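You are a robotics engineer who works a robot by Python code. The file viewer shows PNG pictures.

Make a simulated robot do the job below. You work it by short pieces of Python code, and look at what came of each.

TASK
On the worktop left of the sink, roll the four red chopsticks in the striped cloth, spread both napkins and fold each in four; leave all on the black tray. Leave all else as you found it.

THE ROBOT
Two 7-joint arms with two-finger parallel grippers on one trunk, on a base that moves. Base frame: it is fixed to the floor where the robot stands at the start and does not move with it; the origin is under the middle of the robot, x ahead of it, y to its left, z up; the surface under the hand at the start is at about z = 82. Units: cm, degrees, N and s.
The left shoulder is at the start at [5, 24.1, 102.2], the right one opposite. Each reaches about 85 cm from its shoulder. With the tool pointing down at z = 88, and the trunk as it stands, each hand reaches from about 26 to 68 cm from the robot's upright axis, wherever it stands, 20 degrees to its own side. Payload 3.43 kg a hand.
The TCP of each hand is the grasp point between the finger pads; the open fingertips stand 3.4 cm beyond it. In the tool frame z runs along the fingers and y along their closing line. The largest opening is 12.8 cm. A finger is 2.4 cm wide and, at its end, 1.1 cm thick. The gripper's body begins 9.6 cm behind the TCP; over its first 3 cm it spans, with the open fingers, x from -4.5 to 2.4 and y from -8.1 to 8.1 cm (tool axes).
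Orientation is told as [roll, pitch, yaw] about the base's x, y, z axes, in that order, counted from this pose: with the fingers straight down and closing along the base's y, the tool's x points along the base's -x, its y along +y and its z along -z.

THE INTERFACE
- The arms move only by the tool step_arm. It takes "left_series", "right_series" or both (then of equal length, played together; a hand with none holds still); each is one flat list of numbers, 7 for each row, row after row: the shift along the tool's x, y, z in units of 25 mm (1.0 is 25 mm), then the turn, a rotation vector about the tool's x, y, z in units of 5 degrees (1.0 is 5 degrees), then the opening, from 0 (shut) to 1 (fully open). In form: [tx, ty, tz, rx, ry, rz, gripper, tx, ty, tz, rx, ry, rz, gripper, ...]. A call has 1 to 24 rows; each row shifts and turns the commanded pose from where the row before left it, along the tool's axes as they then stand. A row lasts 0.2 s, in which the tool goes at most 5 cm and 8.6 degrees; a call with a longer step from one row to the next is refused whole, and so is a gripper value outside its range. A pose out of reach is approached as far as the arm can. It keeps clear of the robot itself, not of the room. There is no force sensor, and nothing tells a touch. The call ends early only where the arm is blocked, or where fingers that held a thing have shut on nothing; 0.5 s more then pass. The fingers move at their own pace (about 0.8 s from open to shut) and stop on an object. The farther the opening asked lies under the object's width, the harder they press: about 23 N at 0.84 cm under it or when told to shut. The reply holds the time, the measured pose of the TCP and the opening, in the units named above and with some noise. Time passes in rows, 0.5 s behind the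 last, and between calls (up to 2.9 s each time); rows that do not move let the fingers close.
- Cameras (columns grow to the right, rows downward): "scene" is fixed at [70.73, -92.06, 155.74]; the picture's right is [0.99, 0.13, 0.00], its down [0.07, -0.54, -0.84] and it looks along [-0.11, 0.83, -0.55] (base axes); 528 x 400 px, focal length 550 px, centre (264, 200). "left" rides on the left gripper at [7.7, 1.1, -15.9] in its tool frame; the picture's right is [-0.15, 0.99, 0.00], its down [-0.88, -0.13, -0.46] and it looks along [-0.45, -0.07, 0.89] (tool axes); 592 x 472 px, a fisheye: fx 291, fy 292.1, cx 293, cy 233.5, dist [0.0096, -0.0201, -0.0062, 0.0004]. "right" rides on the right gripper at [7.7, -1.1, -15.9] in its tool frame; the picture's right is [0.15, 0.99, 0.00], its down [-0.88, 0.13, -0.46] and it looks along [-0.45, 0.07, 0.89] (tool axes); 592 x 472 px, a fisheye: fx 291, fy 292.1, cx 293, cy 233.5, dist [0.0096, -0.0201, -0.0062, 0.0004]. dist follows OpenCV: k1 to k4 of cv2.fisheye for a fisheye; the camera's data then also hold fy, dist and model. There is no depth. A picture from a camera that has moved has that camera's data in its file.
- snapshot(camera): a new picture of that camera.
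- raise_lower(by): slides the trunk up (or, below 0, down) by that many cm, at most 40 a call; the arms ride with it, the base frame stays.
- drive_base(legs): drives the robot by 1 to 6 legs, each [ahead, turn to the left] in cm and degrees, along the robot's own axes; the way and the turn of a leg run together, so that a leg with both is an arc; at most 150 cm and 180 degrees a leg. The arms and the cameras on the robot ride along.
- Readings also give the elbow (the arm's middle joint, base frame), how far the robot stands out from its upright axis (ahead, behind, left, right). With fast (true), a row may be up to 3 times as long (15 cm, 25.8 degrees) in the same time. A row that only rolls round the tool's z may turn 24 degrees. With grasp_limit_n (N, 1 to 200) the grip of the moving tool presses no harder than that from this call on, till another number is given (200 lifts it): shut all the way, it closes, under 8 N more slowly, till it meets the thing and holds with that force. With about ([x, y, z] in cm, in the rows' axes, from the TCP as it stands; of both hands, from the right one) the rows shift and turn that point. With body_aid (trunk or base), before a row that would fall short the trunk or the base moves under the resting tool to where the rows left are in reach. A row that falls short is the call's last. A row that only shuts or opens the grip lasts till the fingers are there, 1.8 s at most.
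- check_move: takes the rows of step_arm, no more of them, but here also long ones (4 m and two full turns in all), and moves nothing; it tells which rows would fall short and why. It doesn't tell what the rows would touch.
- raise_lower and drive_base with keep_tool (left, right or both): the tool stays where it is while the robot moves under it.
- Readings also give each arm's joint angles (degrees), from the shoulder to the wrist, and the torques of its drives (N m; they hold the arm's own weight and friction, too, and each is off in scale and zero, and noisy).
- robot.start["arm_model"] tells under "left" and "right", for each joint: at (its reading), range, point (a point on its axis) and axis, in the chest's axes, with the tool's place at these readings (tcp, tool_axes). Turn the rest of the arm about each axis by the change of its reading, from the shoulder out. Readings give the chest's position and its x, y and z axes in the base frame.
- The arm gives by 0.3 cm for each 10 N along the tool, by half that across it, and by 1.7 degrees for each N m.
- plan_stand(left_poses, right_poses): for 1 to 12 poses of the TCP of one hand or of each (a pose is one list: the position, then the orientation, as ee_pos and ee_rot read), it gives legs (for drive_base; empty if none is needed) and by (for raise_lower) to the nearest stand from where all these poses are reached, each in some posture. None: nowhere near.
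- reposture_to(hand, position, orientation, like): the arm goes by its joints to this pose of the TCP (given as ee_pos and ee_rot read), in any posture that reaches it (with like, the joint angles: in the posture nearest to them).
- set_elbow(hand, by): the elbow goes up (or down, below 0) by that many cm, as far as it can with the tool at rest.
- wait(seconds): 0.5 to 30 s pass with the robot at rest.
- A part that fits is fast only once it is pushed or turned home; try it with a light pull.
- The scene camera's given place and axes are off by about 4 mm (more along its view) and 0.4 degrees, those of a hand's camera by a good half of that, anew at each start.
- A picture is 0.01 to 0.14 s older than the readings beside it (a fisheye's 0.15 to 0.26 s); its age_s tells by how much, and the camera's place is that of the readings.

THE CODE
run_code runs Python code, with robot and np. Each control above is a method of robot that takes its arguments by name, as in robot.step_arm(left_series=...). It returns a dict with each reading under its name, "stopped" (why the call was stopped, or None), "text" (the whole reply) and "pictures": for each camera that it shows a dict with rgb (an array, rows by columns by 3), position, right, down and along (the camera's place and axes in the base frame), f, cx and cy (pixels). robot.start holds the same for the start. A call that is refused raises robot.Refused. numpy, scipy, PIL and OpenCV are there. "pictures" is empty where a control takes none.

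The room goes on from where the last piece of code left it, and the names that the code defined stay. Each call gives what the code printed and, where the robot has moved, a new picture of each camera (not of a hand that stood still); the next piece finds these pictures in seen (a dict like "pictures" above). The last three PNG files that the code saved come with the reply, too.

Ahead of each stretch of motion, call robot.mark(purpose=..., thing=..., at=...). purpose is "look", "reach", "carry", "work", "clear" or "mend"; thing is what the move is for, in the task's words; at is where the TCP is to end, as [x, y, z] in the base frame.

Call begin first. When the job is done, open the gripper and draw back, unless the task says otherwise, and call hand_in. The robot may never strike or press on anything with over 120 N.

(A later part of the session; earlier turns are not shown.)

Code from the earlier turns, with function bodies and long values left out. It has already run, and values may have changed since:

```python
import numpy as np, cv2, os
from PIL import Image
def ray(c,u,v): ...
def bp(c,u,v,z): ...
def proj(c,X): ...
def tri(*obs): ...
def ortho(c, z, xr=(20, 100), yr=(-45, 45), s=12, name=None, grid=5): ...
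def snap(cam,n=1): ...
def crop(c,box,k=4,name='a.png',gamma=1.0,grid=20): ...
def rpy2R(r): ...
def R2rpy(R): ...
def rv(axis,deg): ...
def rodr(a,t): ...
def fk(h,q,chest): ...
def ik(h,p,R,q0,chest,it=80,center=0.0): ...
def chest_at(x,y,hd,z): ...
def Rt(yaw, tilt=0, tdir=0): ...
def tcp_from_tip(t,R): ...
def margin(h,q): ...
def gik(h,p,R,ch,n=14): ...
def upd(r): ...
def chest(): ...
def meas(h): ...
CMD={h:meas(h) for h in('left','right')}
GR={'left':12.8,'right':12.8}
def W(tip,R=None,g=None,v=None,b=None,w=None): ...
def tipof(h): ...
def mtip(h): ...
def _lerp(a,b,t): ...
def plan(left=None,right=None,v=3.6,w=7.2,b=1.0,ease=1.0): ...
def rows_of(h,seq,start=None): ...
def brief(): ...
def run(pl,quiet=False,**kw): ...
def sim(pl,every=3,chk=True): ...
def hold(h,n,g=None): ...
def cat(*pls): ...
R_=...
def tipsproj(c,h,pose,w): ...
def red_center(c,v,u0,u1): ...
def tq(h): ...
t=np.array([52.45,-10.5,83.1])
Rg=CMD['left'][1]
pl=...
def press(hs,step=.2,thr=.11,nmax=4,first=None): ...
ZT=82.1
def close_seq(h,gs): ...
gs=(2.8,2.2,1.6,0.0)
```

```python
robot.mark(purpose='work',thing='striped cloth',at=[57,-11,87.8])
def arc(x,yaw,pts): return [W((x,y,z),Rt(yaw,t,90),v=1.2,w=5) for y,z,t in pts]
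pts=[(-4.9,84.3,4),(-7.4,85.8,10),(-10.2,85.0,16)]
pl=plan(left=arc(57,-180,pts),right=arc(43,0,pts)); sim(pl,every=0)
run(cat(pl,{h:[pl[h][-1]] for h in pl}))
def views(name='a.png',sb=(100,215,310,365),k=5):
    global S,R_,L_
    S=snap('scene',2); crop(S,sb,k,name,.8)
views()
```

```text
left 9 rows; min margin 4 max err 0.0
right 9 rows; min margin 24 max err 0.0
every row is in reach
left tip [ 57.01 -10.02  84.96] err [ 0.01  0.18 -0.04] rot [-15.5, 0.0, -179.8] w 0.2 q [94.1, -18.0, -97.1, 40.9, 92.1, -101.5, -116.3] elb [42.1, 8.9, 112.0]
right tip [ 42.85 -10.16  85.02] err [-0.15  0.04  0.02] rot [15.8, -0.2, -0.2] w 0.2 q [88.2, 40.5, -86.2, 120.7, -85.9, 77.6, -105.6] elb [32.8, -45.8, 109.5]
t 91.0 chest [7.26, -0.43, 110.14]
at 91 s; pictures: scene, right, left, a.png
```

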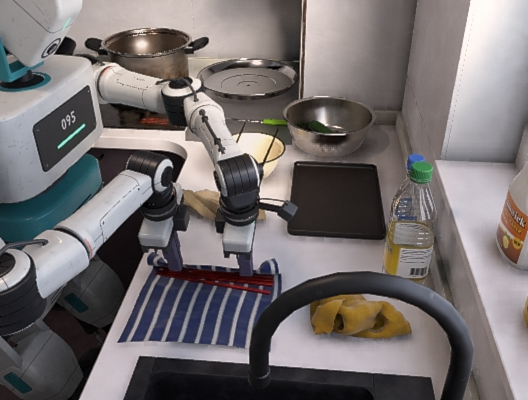

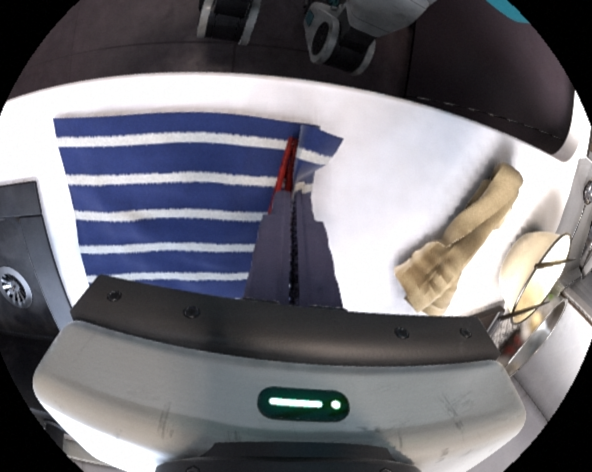

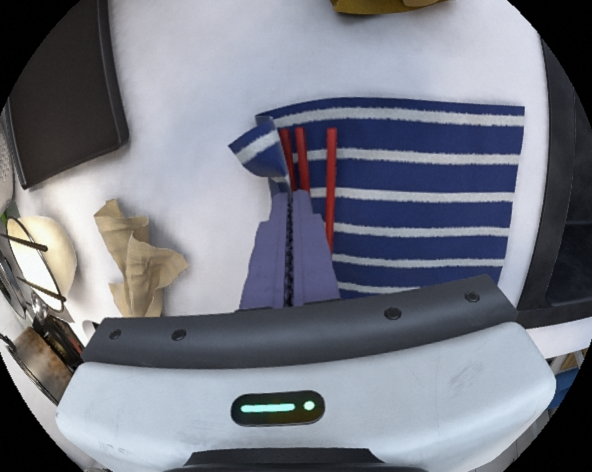

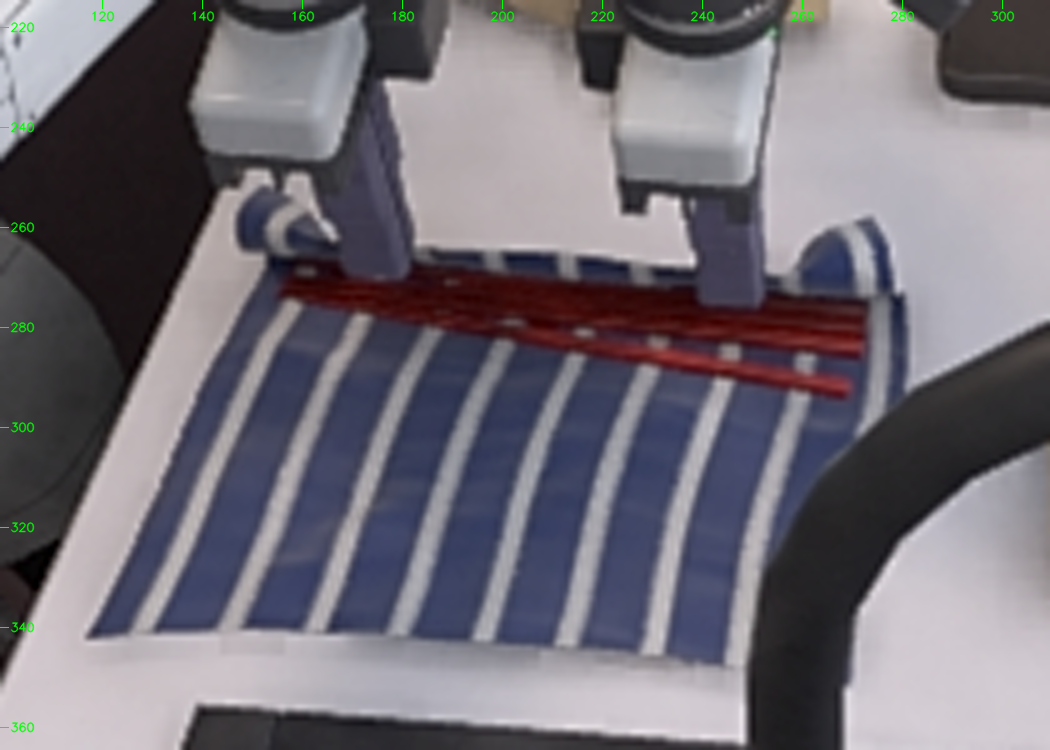

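```python
pl=plan(left=arc(57,-180,[(-12.3,84.6,10),(-13.5,83.4,7)]),right=arc(43,0,[(-12.5,84.6,24),(-13.7,83.6,30)])); sim(pl,every=0)
run(cat(pl,{h:[pl[h][-1]] for h in pl}))
def views(sb=(100,215,310,365),k=5,hands=('left','right'),hb=(150,60,450,320)):
    global S,CL,CR
    S=snap('scene',2); crop(S,sb,k,'a.png',.8)
    ims=[]
    if 'right' in hands: CR=snap('right',2); ims.append(crop(CR,hb,3,None,.8))
    if 'left' in hands: CL=snap('left',2); ims.append(crop(CL,hb,3,None,.8))
    if ims: Image.fromarray(np.hstack(ims)).save('b.png')
views()
```

```text
left 5 rows; min margin 4 max err 0.0
right 5 rows; min margin 22 max err 0.0
every row is in reach
left tip [ 56.95 -13.3   83.35] err [-0.05  0.2  -0.05] rot [-6.8, 0.1, -179.9] w 0.2 q [93.3, -15.7, -96.7, 44.7, 94.7, -93.1, -114.3] elb [42.7, 10.0, 111.5]
right tip [ 42.86 -13.66  83.65] err [-0.14  0.04  0.05] rot [30.0, 0.1, 0.0] w 0.2 q [78.5, 57.4, -82.7, 121.7, -79.7, 66.0, -125.3] elb [25.4, -51.6, 106.6]
t 92.6 chest [7.24, -0.41, 110.05]
at 93 s; pictures: scene, right, left, a.png, b.png
```

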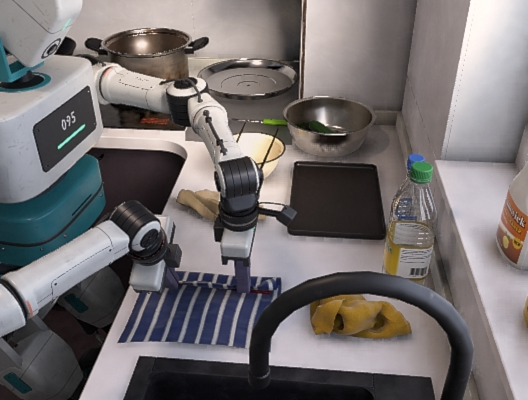

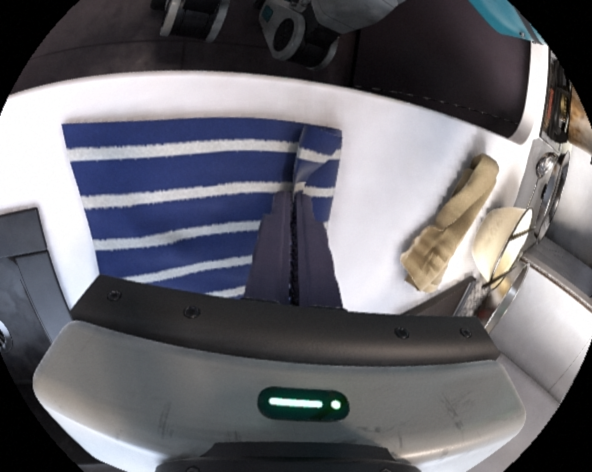

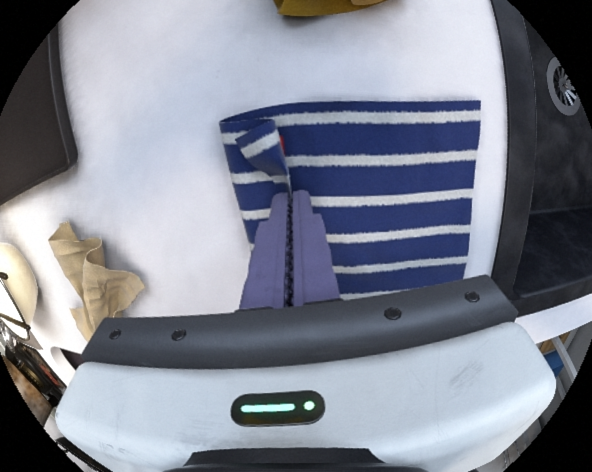

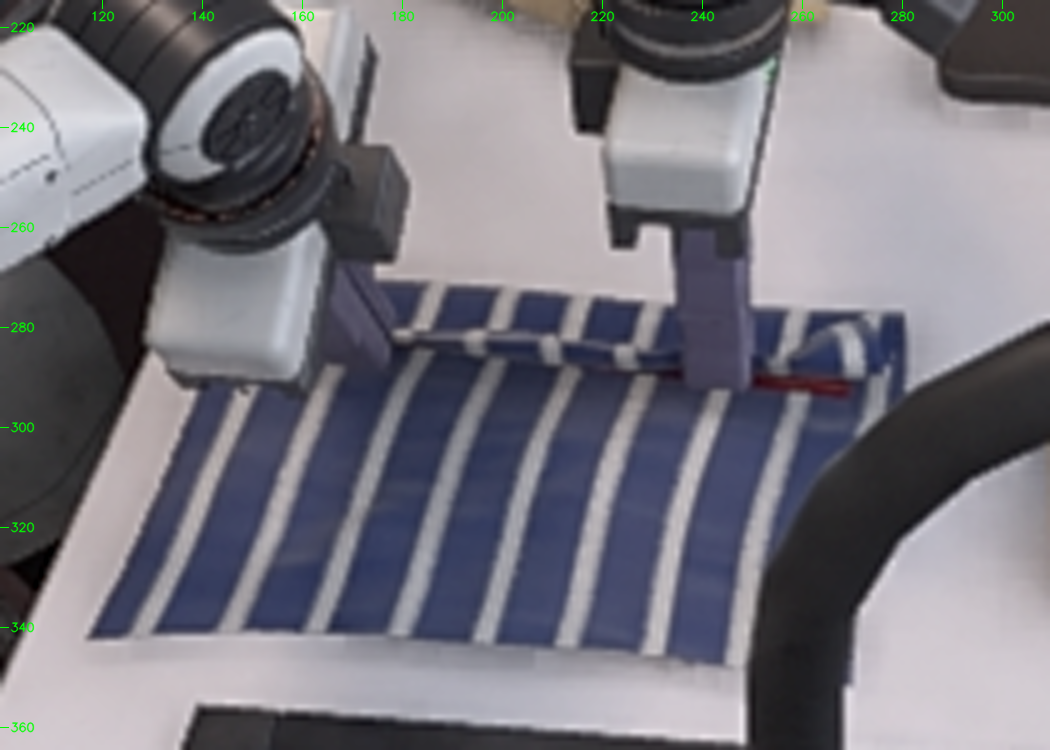

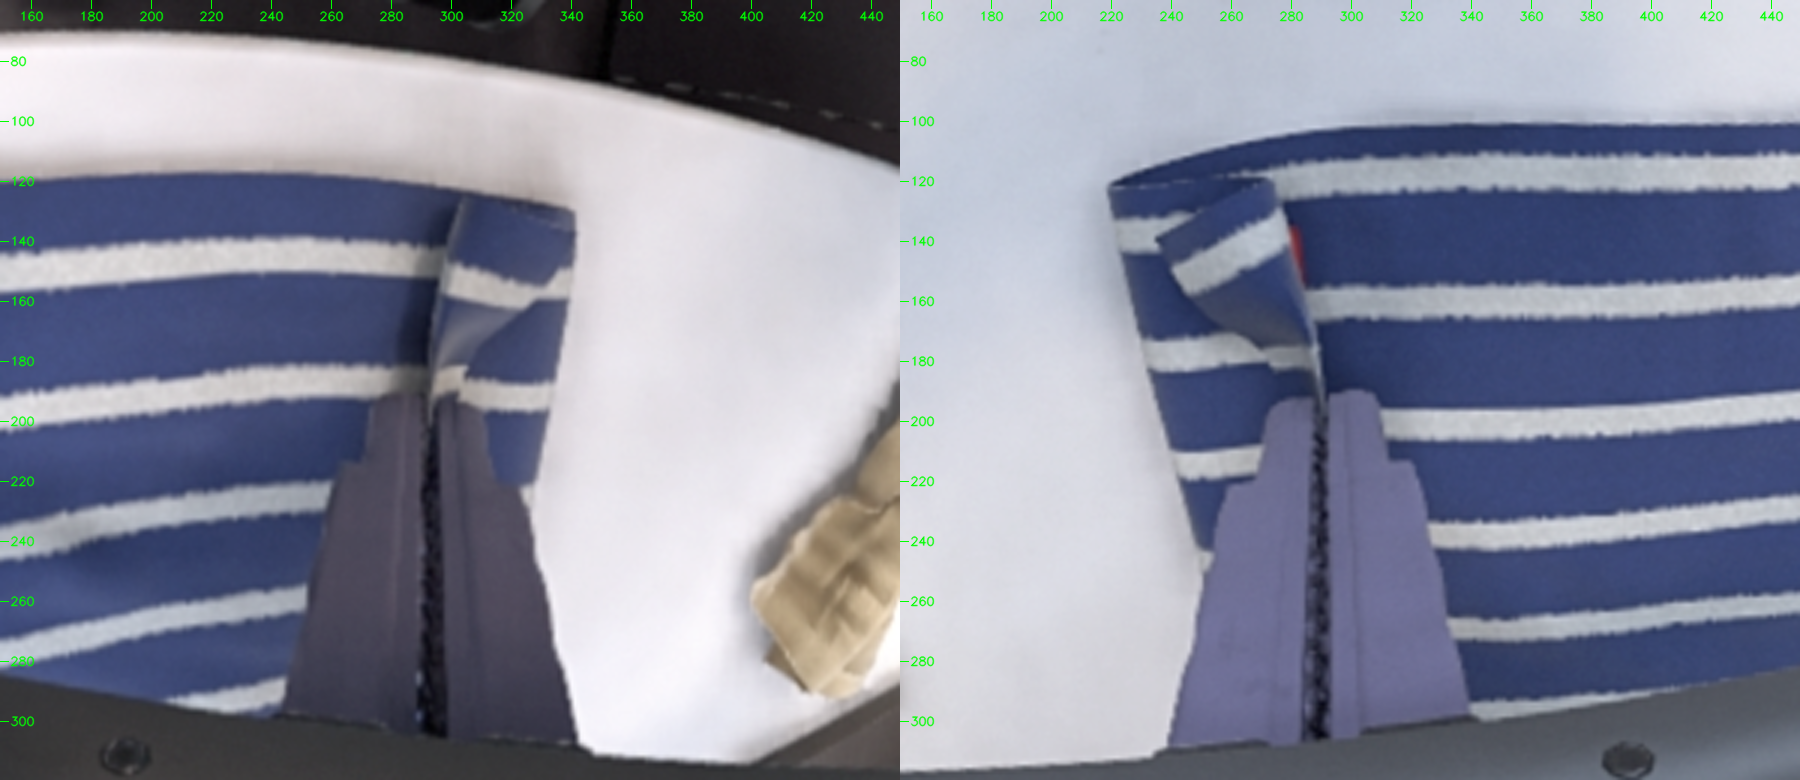

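```python
robot.mark(purpose='work',thing='striped cloth',at=[43,-16,89])
Rr=Rt(0,30,90)
seq=[(np.array([43,-13.9,83.9]),Rr,2.0),(np.array([43,-14.3,84.5]),Rr,3.6),(np.array([43,-14.8,85.3]),Rt(0,25,90),5.0),(np.array([43,-15,86.3]),Rt(0,19,90),5.0),(np.array([43,-15,87]),Rt(0,13,90),5.0)]
run({'right':seq+[seq[-1]]})
views()
```

```text
left tip [ 56.96 -13.28  83.38] err [-0.04  0.22 -0.02] rot [-6.3, 0.2, -179.9] w 0.2 q [93.2, -15.0, -96.6, 45.7, 94.6, -92.6, -113.9] elb [42.9, 10.3, 111.6]
right tip [ 42.86 -15.    87.02] err [-0.14  0.    0.02] rot [13.0, -0.1, -0.1] w 4.95 q [90.8, 47.0, -84.6, 121.5, -81.9, 82.6, -110.9] elb [30.3, -48.3, 110.7]
t 94.6 chest [7.25, -0.41, 110.18]
at 95 s; pictures: scene, right, a.png, b.png
```

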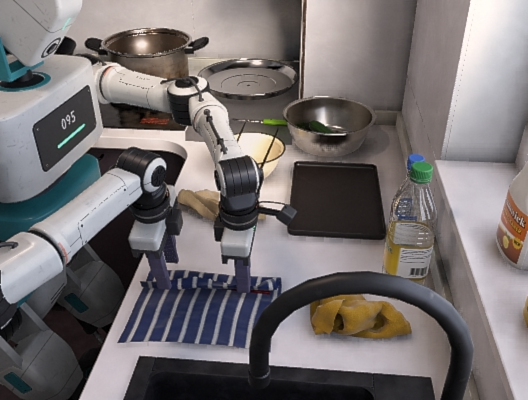

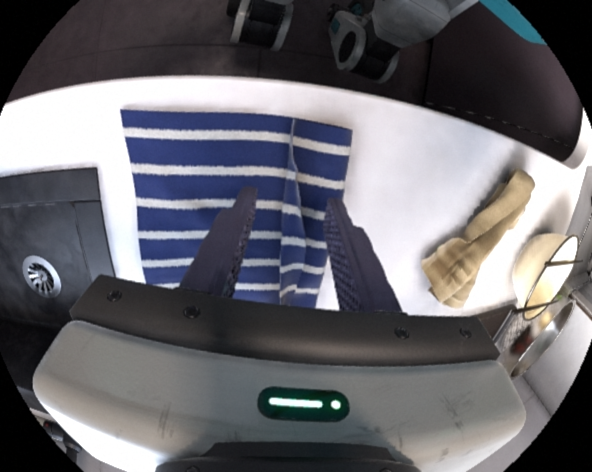

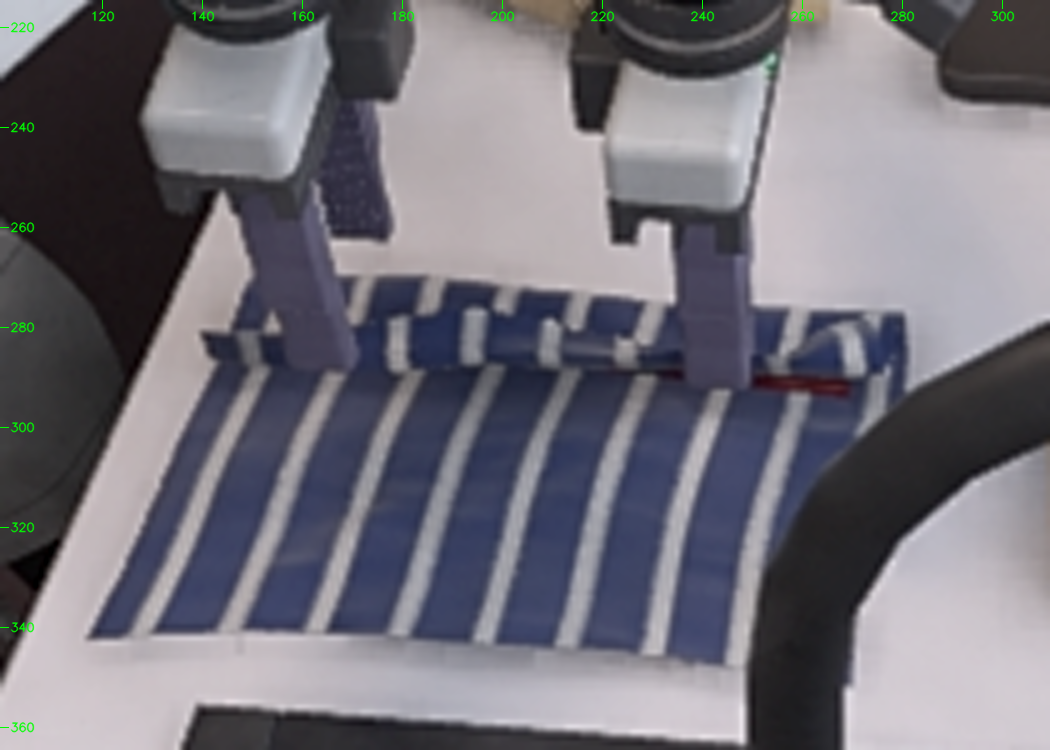

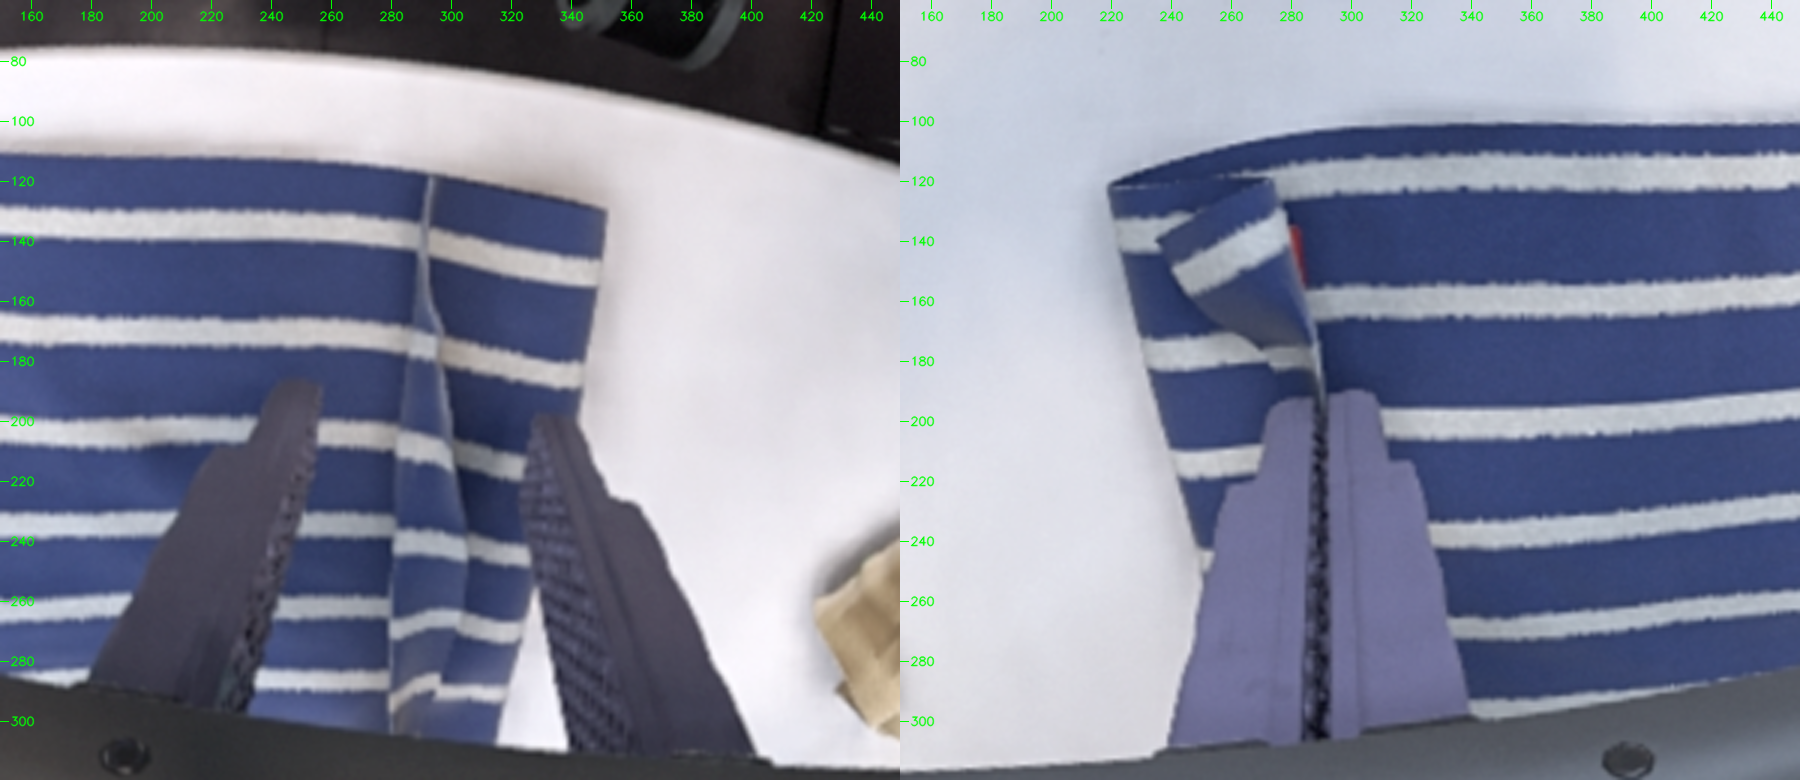

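```python
robot.mark(purpose='clear',thing='striped cloth',at=[60,2,95])
Rl=CMD['left'][1]
run({'left':[(np.array([57,-13.6,83.7]),Rl,2.0),(np.array([57,-13.9,84.2]),Rl,4.0),(np.array([57,-14,85]),Rl,5.0)]},quiet=True)
pl=plan(left=[W((57,-13.5,89),Rt(-180),v=2),W((58,1,92),Rt(-180))]); run(pl)
views()
```

```text
left tip [57.99  1.3  91.87] err [-0.01  0.3  -0.13] rot [0.4, 0.0, 180.0] w 5.03 q [99.9, 18.8, -88.4, 80.1, 98.6, -95.9, -112.5] elb [44.8, 28.3, 115.3]
right tip [ 42.86 -15.01  87.03] err [-0.14 -0.01  0.03] rot [13.1, -0.1, -0.1] w 4.95 q [90.9, 47.0, -84.5, 121.5, -81.7, 82.6, -111.0] elb [30.3, -48.3, 110.6]
t 98.1 chest [7.25, -0.43, 110.07]
at 98 s; pictures: scene, left, a.png, b.png
```

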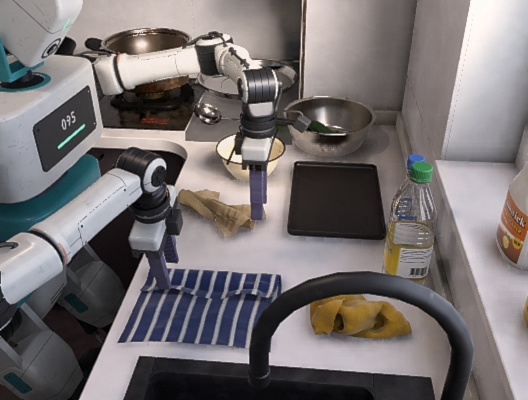

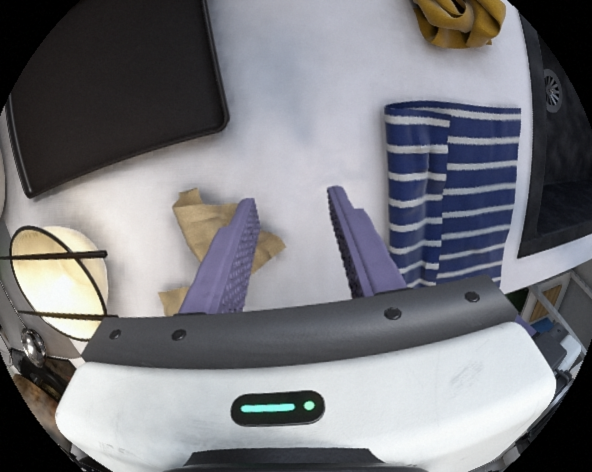

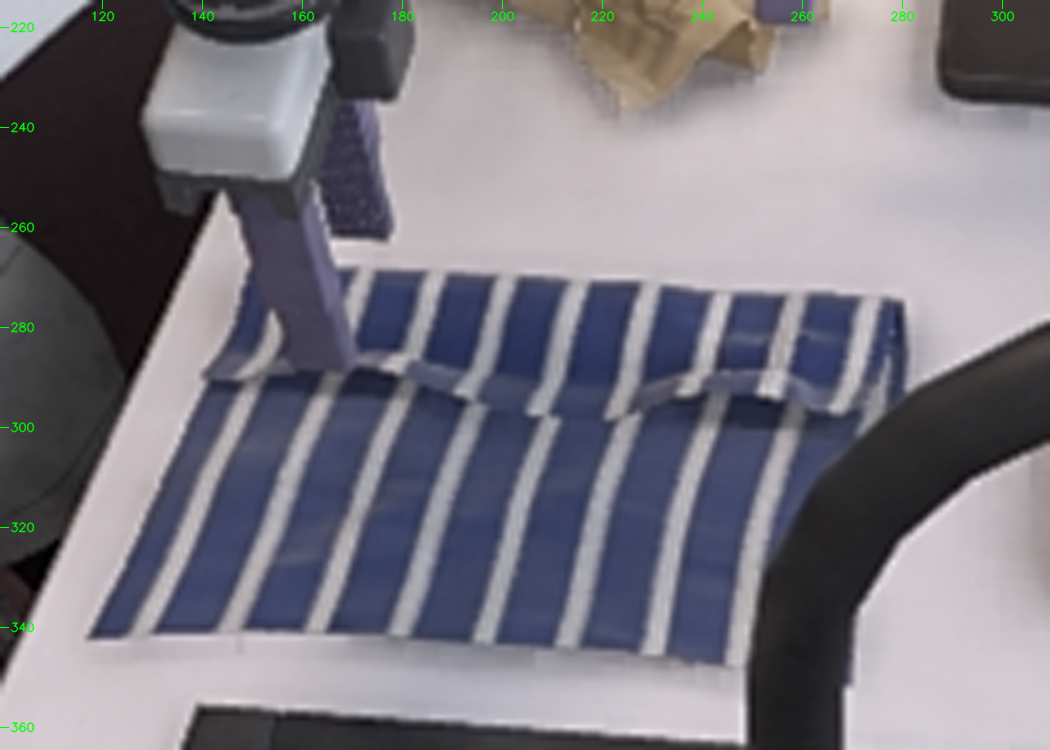

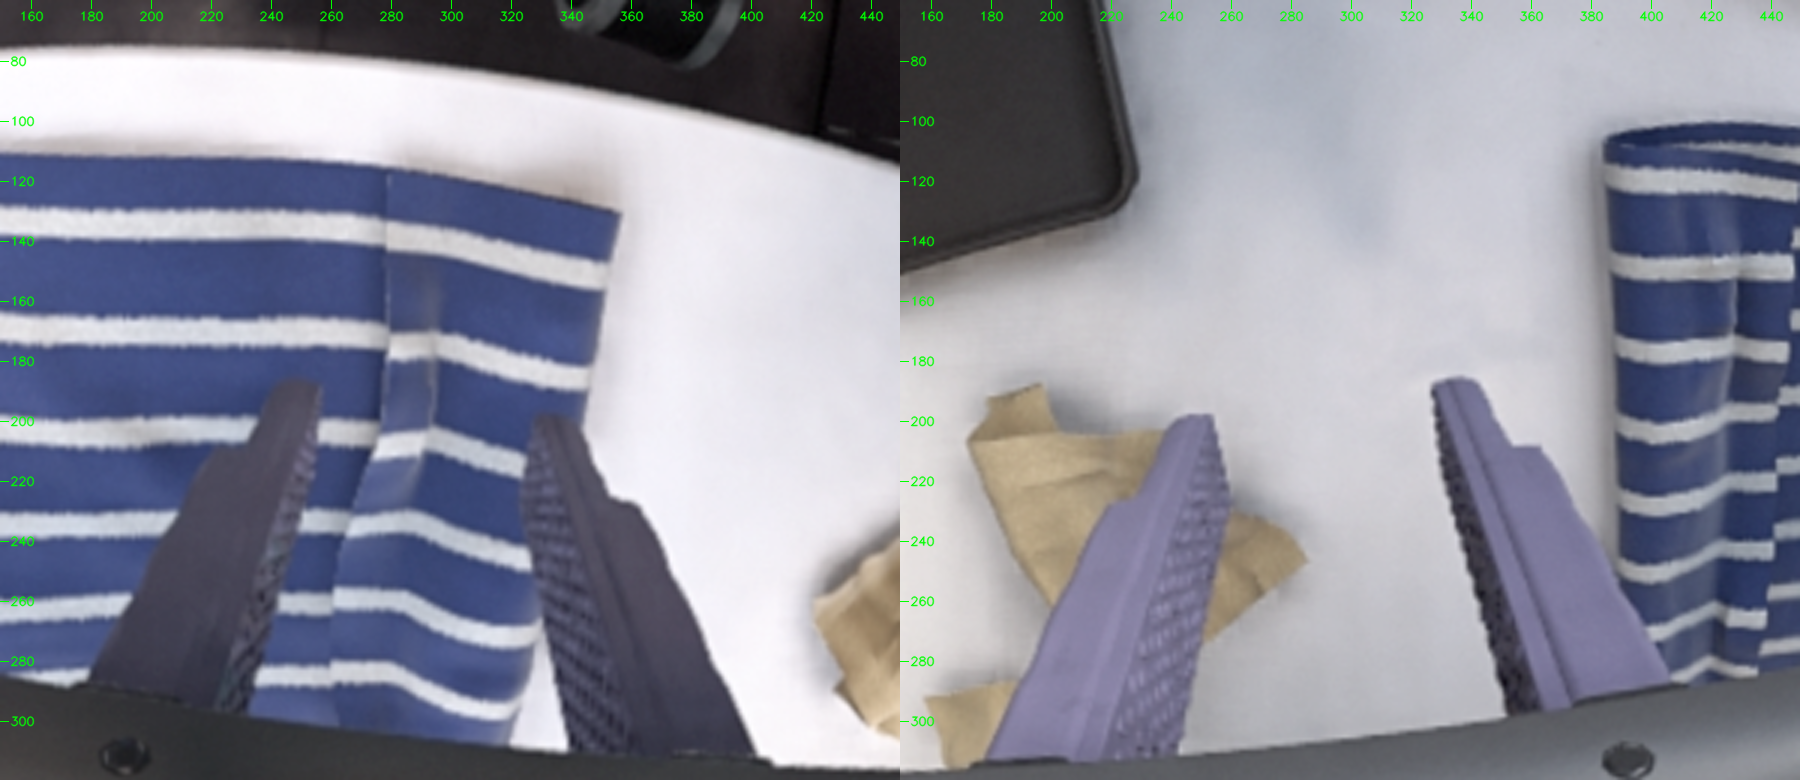

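```python
def orth3(z=82.6,xr=(32,68),yr=(-33,3),s=15,name='a.png',cams=None,grid=2):
    cams=cams or [CL,CR,S]
    Image.fromarray(np.hstack([ortho(c,z,xr=xr,yr=yr,s=s,grid=grid) for c in cams])).save(name)
orth3(83.0,yr=(-31,-1),s=18)
```

```text
at 98 s; pictures: a.png
```

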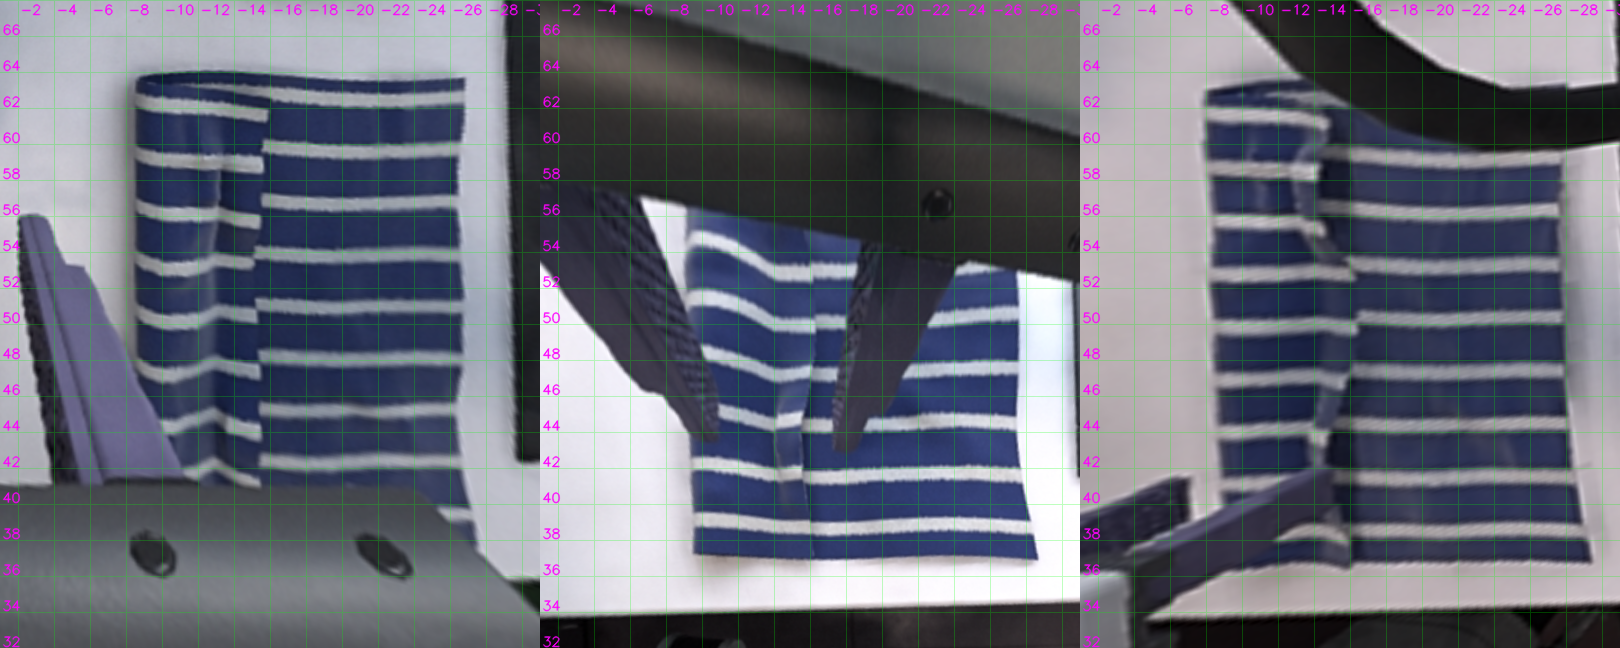

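```python
robot.mark(purpose='reach',thing='striped cloth',at=[51,-10.9,85.7])
pl=plan(right=[W((51,-10.9,86.5),Rt(0),6.0),W((51,-10.9,82.32),v=1.5)]); sim(pl,every=0)
run(pl,quiet=True)
run({'right':close_seq('right',(5.2,4.4,3.6,2.9,2.3,0.0))},grasp_limit_n=7)
views(hands=('right',))
```

```text
right 7 rows; min margin 27 max err 0.0
every row is in reach
left tip [57.97  1.28 91.88] err [-0.03  0.28 -0.12] rot [0.5, 0.0, 180.0] w 5.03 q [100.5, 18.8, -89.3, 80.2, 99.3, -95.2, -112.5] elb [44.7, 28.3, 115.6]
right tip [ 50.83 -10.89  82.33] err [-0.17  0.01  0.01] rot [0.1, 0.2, 0.0] w 1.38 q [91.4, 23.1, -93.1, 97.2, -88.8, 87.3, -111.6] elb [38.0, -38.1, 110.7]
t 104.4 chest [7.25, -0.42, 110.09]
at 104 s; pictures: scene, right, a.png, b.png
```

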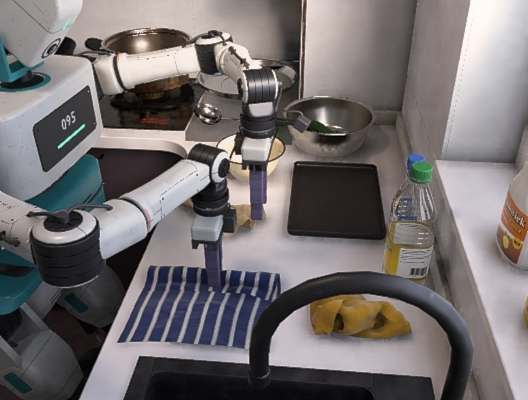

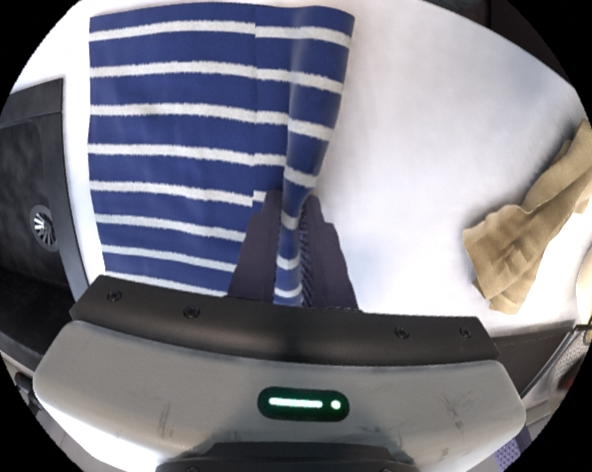

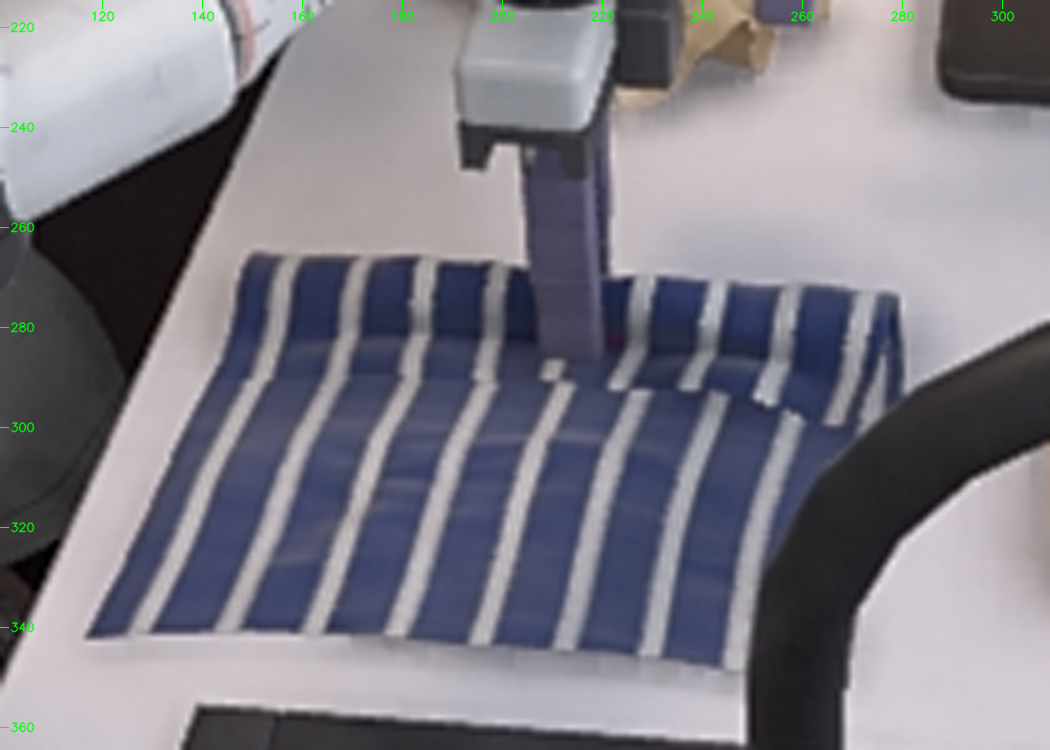

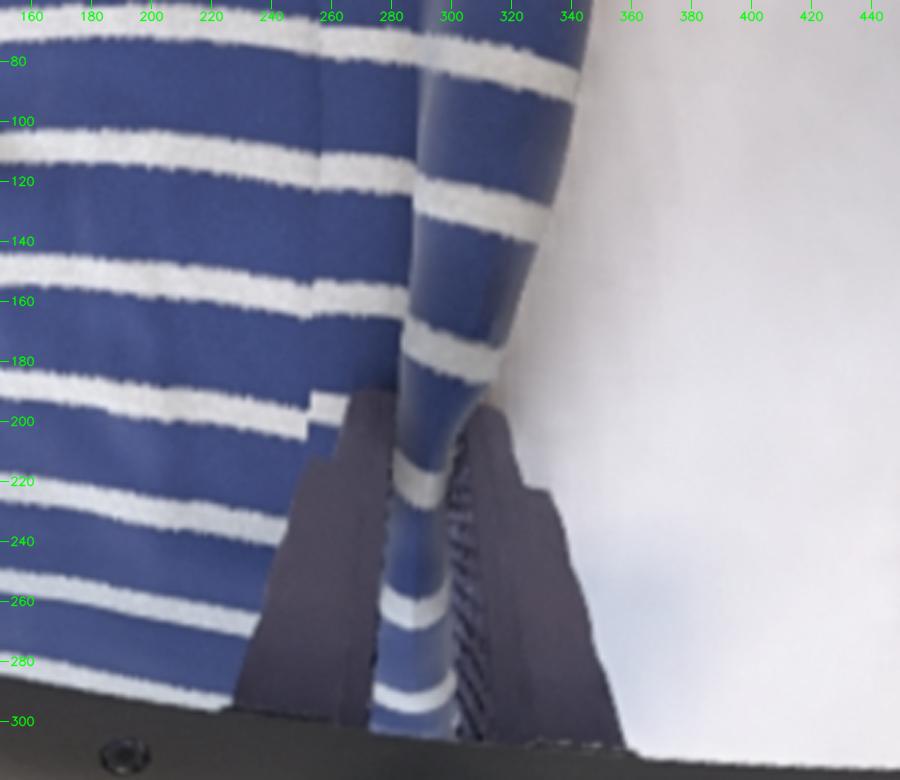

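```python
robot.mark(purpose='work',thing='striped cloth',at=[51,-17,85.7])
def turn_seq(x,y0,w,phi1,d,lift=1.0,n=11,phi0=0,g=0.0,z_end=0.35):
    # pivot about the leading fingertip's outer corner, plus a shift d toward -y
    a=w/2+1.1; out=[]
    for i in range(1,n+1):
        t=i/n; t=t*t*(3-2*t)*.35+t*.65; ph=phi0+(phi1-phi0)*t; r=np.radians(ph)
        y=y0-a+a*np.cos(r)-d*t*t; z=ZT+.25+(z_end-.25)*t+a*max(np.sin(r),0)+lift*np.sin(np.pi*t)
        out.append((np.array([x,y,z]),Rt(0,ph,90),g))
    return out
pl={'right':turn_seq(51,-10.9,1.38,62,2.5,z_end=.45)}; sim(pl,every=4)
run(cat(pl,{'right':pl['right'][-1:]}))
views(hands=('right','left'),hb=(200,0,500,300))
```

```text
right 3 [ 51.  -11.3  83.9] [  86.   39.  -87.  102.  -81.   73. -124.] 0.0 elb [ 33. -45. 109.] wr [ 51. -21. 109.]
right 7 [ 51.  -12.9  84.5] [  66.   52.  -71.  100.  -65.   64. -150.] 0.0 elb [ 26. -50. 102.] wr [ 51. -33. 103.]
right 10 [ 51.  -14.3  84.1] [  47.   52.  -53.   92.  -56.   68. -166.] 0.0 elb [ 23. -50.  97.] wr [ 51. -38.  97.]
right 11 rows; min margin 6 max err 0.0
every row is in reach
left tip [57.98  1.3  91.87] err [-0.02  0.3  -0.13] rot [0.5, 0.0, 180.0] w 5.03 q [100.5, 18.9, -89.3, 80.2, 99.3, -95.2, -112.5] elb [44.7, 28.3, 115.6]
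right tip [ 50.91 -14.35  84.19] err [-0.09  0.    0.06] rot [62.0, -0.2, -0.1] w 1.28 q [56.2, 55.4, -67.3, 92.6, -47.9, 62.3, -170.5] elb [23.7, -50.9, 100.1]
t 107.2 chest [7.26, -0.41, 110.09]
at 107 s; pictures: scene, right, a.png, b.png
```

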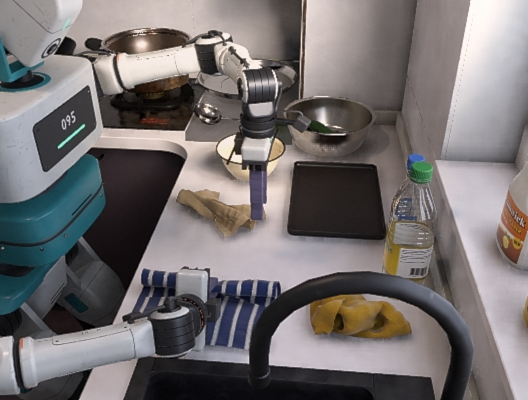

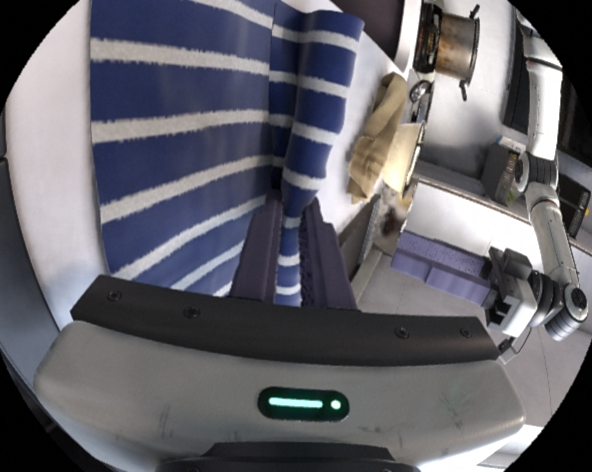

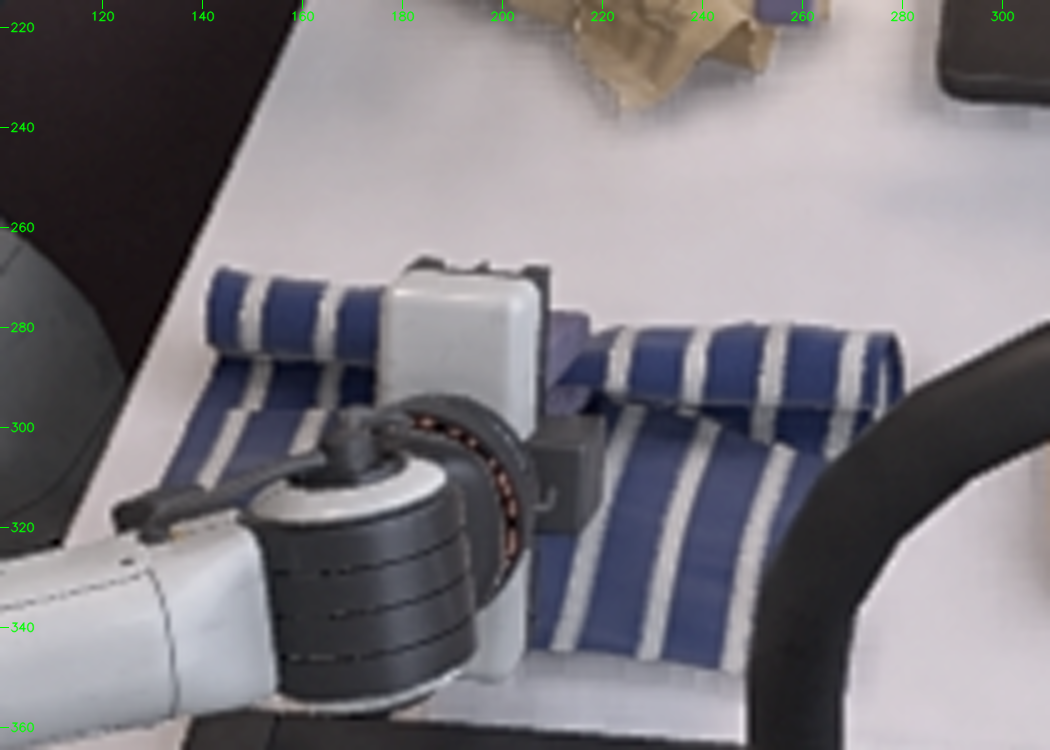

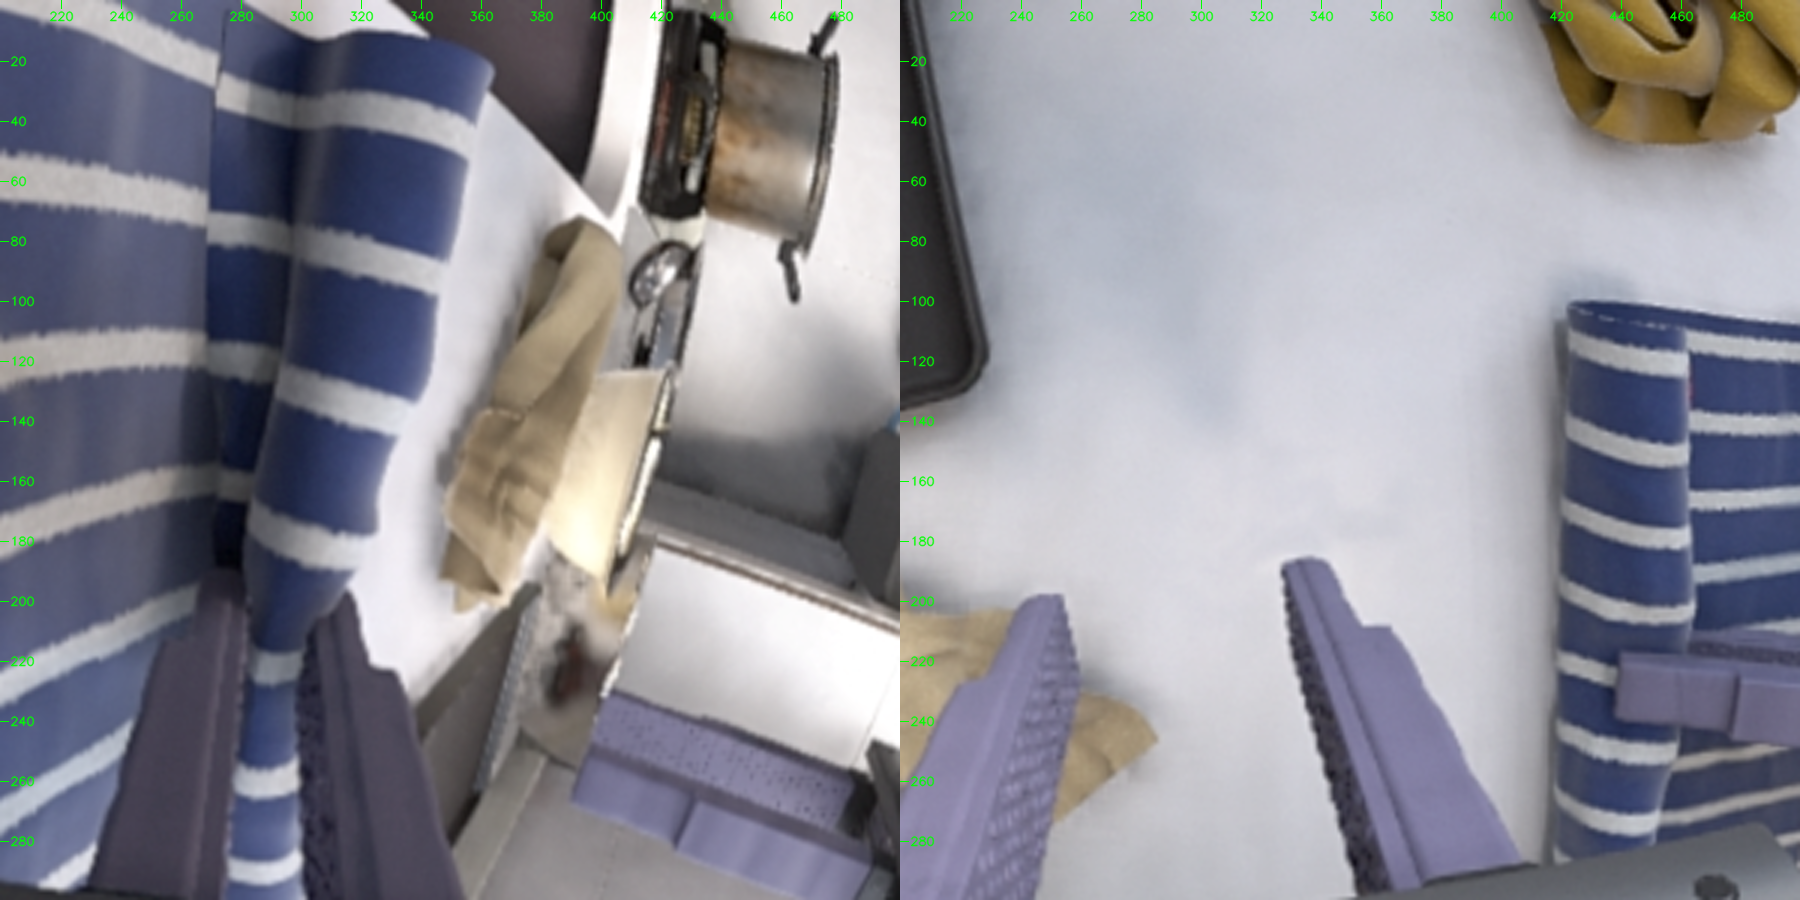

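```python
CL=snap('left',4);S=snap('scene',4)
crop(CL,(405,85,525,295),6,'a.png',.7)
crop(S,(205,265,295,320),12,'b.png',.6,grid=10)
print(bp(CL,463,128,82.8),bp(CL,463,128,84))
```

```text
[ 61.03 -17.82  82.8 ] [ 61.22 -17.05  84.  ]
at 107 s; pictures: a.png, b.png
```

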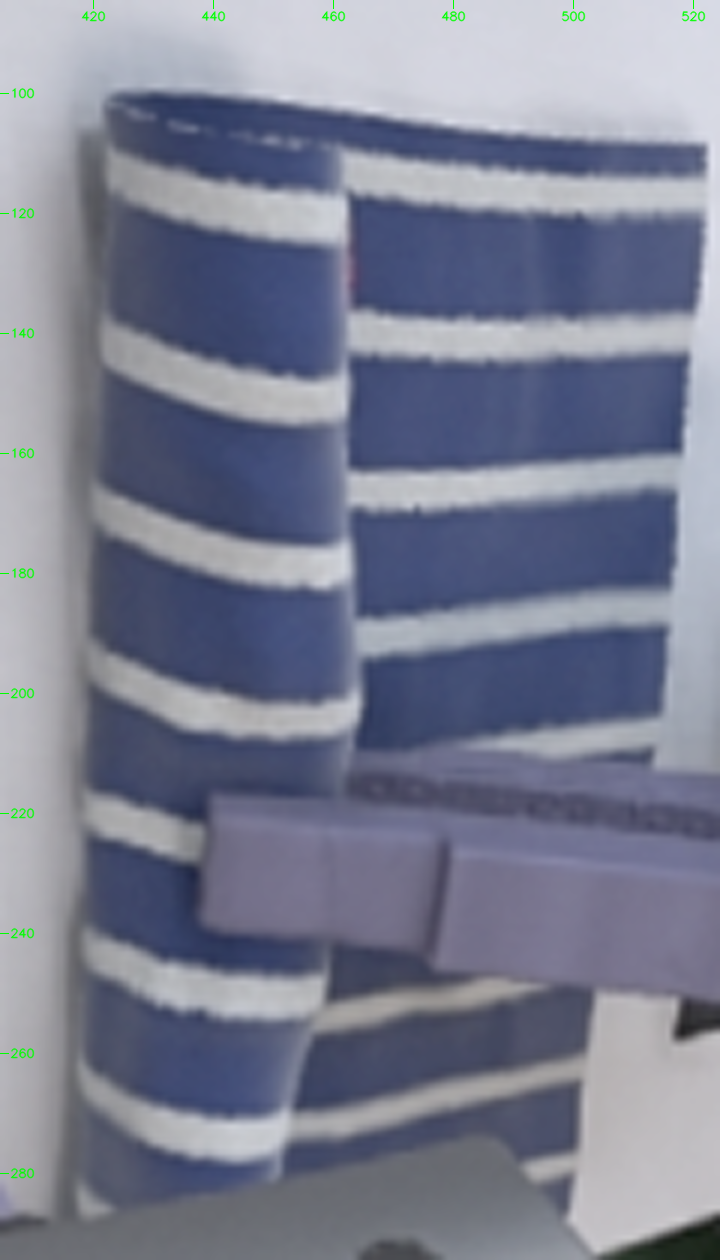

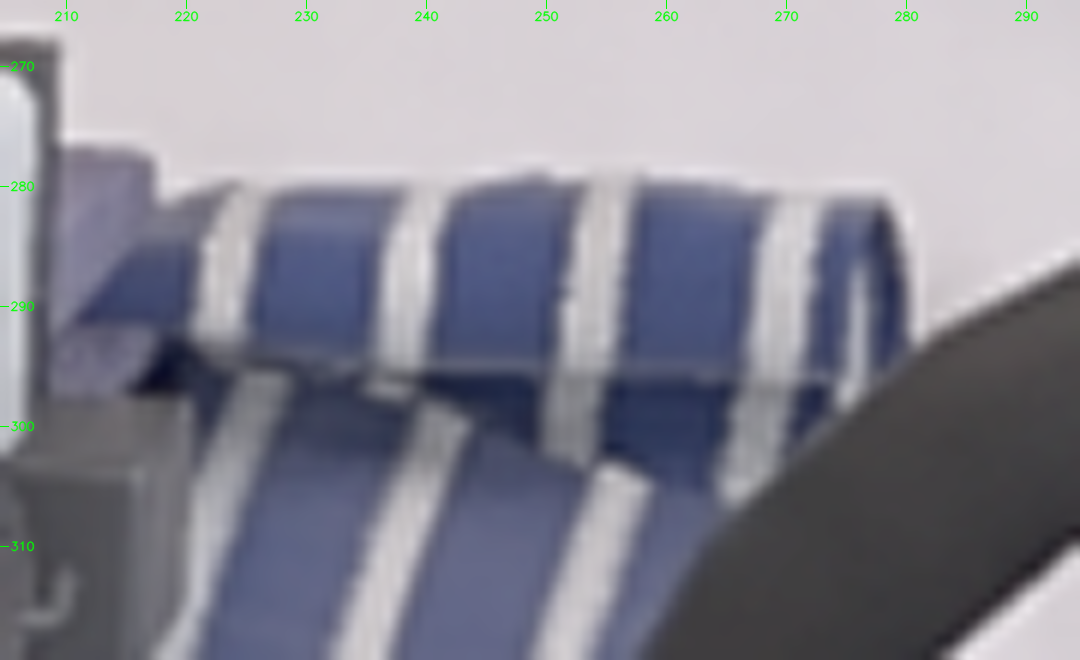

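```python
robot.mark(purpose='work',thing='striped cloth',at=[51,-15,91])
R62=Rt(0,62,90); t=tipof('right')+[0,0,.3]
run({'right':[(t,R62,0.0),(t,R62,2.4)]},quiet=True)
pl=plan(right=[W(t-3.2*R62[:,2],R62,2.6,v=1.5),W((51,-18,88.5),Rt(-20,40,90),4),W((51,-14,88),Rt(-90),9.0)],
        left=[W(None),W((58,5,92.5)),W((58,9,93))]); sim(pl,every=6)
run(cat(pl,{h:pl[h][-1:] for h in pl}))
views(hb=(120,100,470,320)); orth3(83.5,yr=(-31,-5),s=18,name='c.png')
```

```text
left 5 [58.   4.1 92.4] [ 104.   23.  -94.   83.  103.  -93. -114.] 0.0 elb [ 44.  31. 117.] wr [ 58.   4. 119.]
left 11 [58.   6.7 92.7] [ 106.   27.  -95.   86.  104.  -93. -116.] 0.0 elb [ 43.  33. 118.] wr [ 58.   7. 120.]
left 17 [58.   8.8 93. ] [ 106.   31.  -95.   88.  104.  -94. -117.] 0.0 elb [ 42.  34. 118.] wr [ 58.   9. 120.]
left 18 [58.  9. 93.] [ 106.   31.  -95.   88.  104.  -94. -118.] 0.0 elb [ 42.  35. 118.] wr [ 58.   9. 120.]
left 19 rows; min margin 20 max err 0.0
right 5 [ 51.  -17.8  87.9] [  59.   54.  -54.   99.  -68.   77. -133.] 0.0 elb [ 25. -51. 101.] wr [ 51. -37. 107.]
right 11 [ 51.  -16.3  88.3] [ 80.  49. -72. 110. -85.  80. -75.] 0.0 elb [ 29. -49. 107.] wr [ 48. -27. 113.]
right 17 [ 51.  -14.2  88. ] [ 99.  30. -92. 100. -82.  89. -28.] 0.0 elb [ 36. -41. 114.] wr [ 51. -15. 115.]
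right 18 [ 51. -14.  88.] [101.  28. -95.  99. -81.  89. -25.] 0.0 elb [ 36. -40. 115.] wr [ 51. -14. 115.]
right 19 rows; min margin 4 max err 0.0
every row is in reach
left tip [57.99  9.26 92.79] err [-0.01  0.26 -0.21] rot [0.5, 0.0, -180.0] w 5.03 q [100.5, 31.8, -87.6, 88.5, 99.0, -97.7, -116.9] elb [42.8, 35.0, 115.2]
right tip [ 50.83 -13.99  88.09] err [-0.17  0.01  0.09] rot [0.1, 0.0, -90.1] w 9.06 q [97.5, 28.1, -90.5, 99.1, -83.1, 91.9, -24.4] elb [36.5, -40.4, 113.8]
t 113.0 chest [7.25, -0.42, 110.17]
at 113 s; pictures: scene, right, left, a.png, c.png
```

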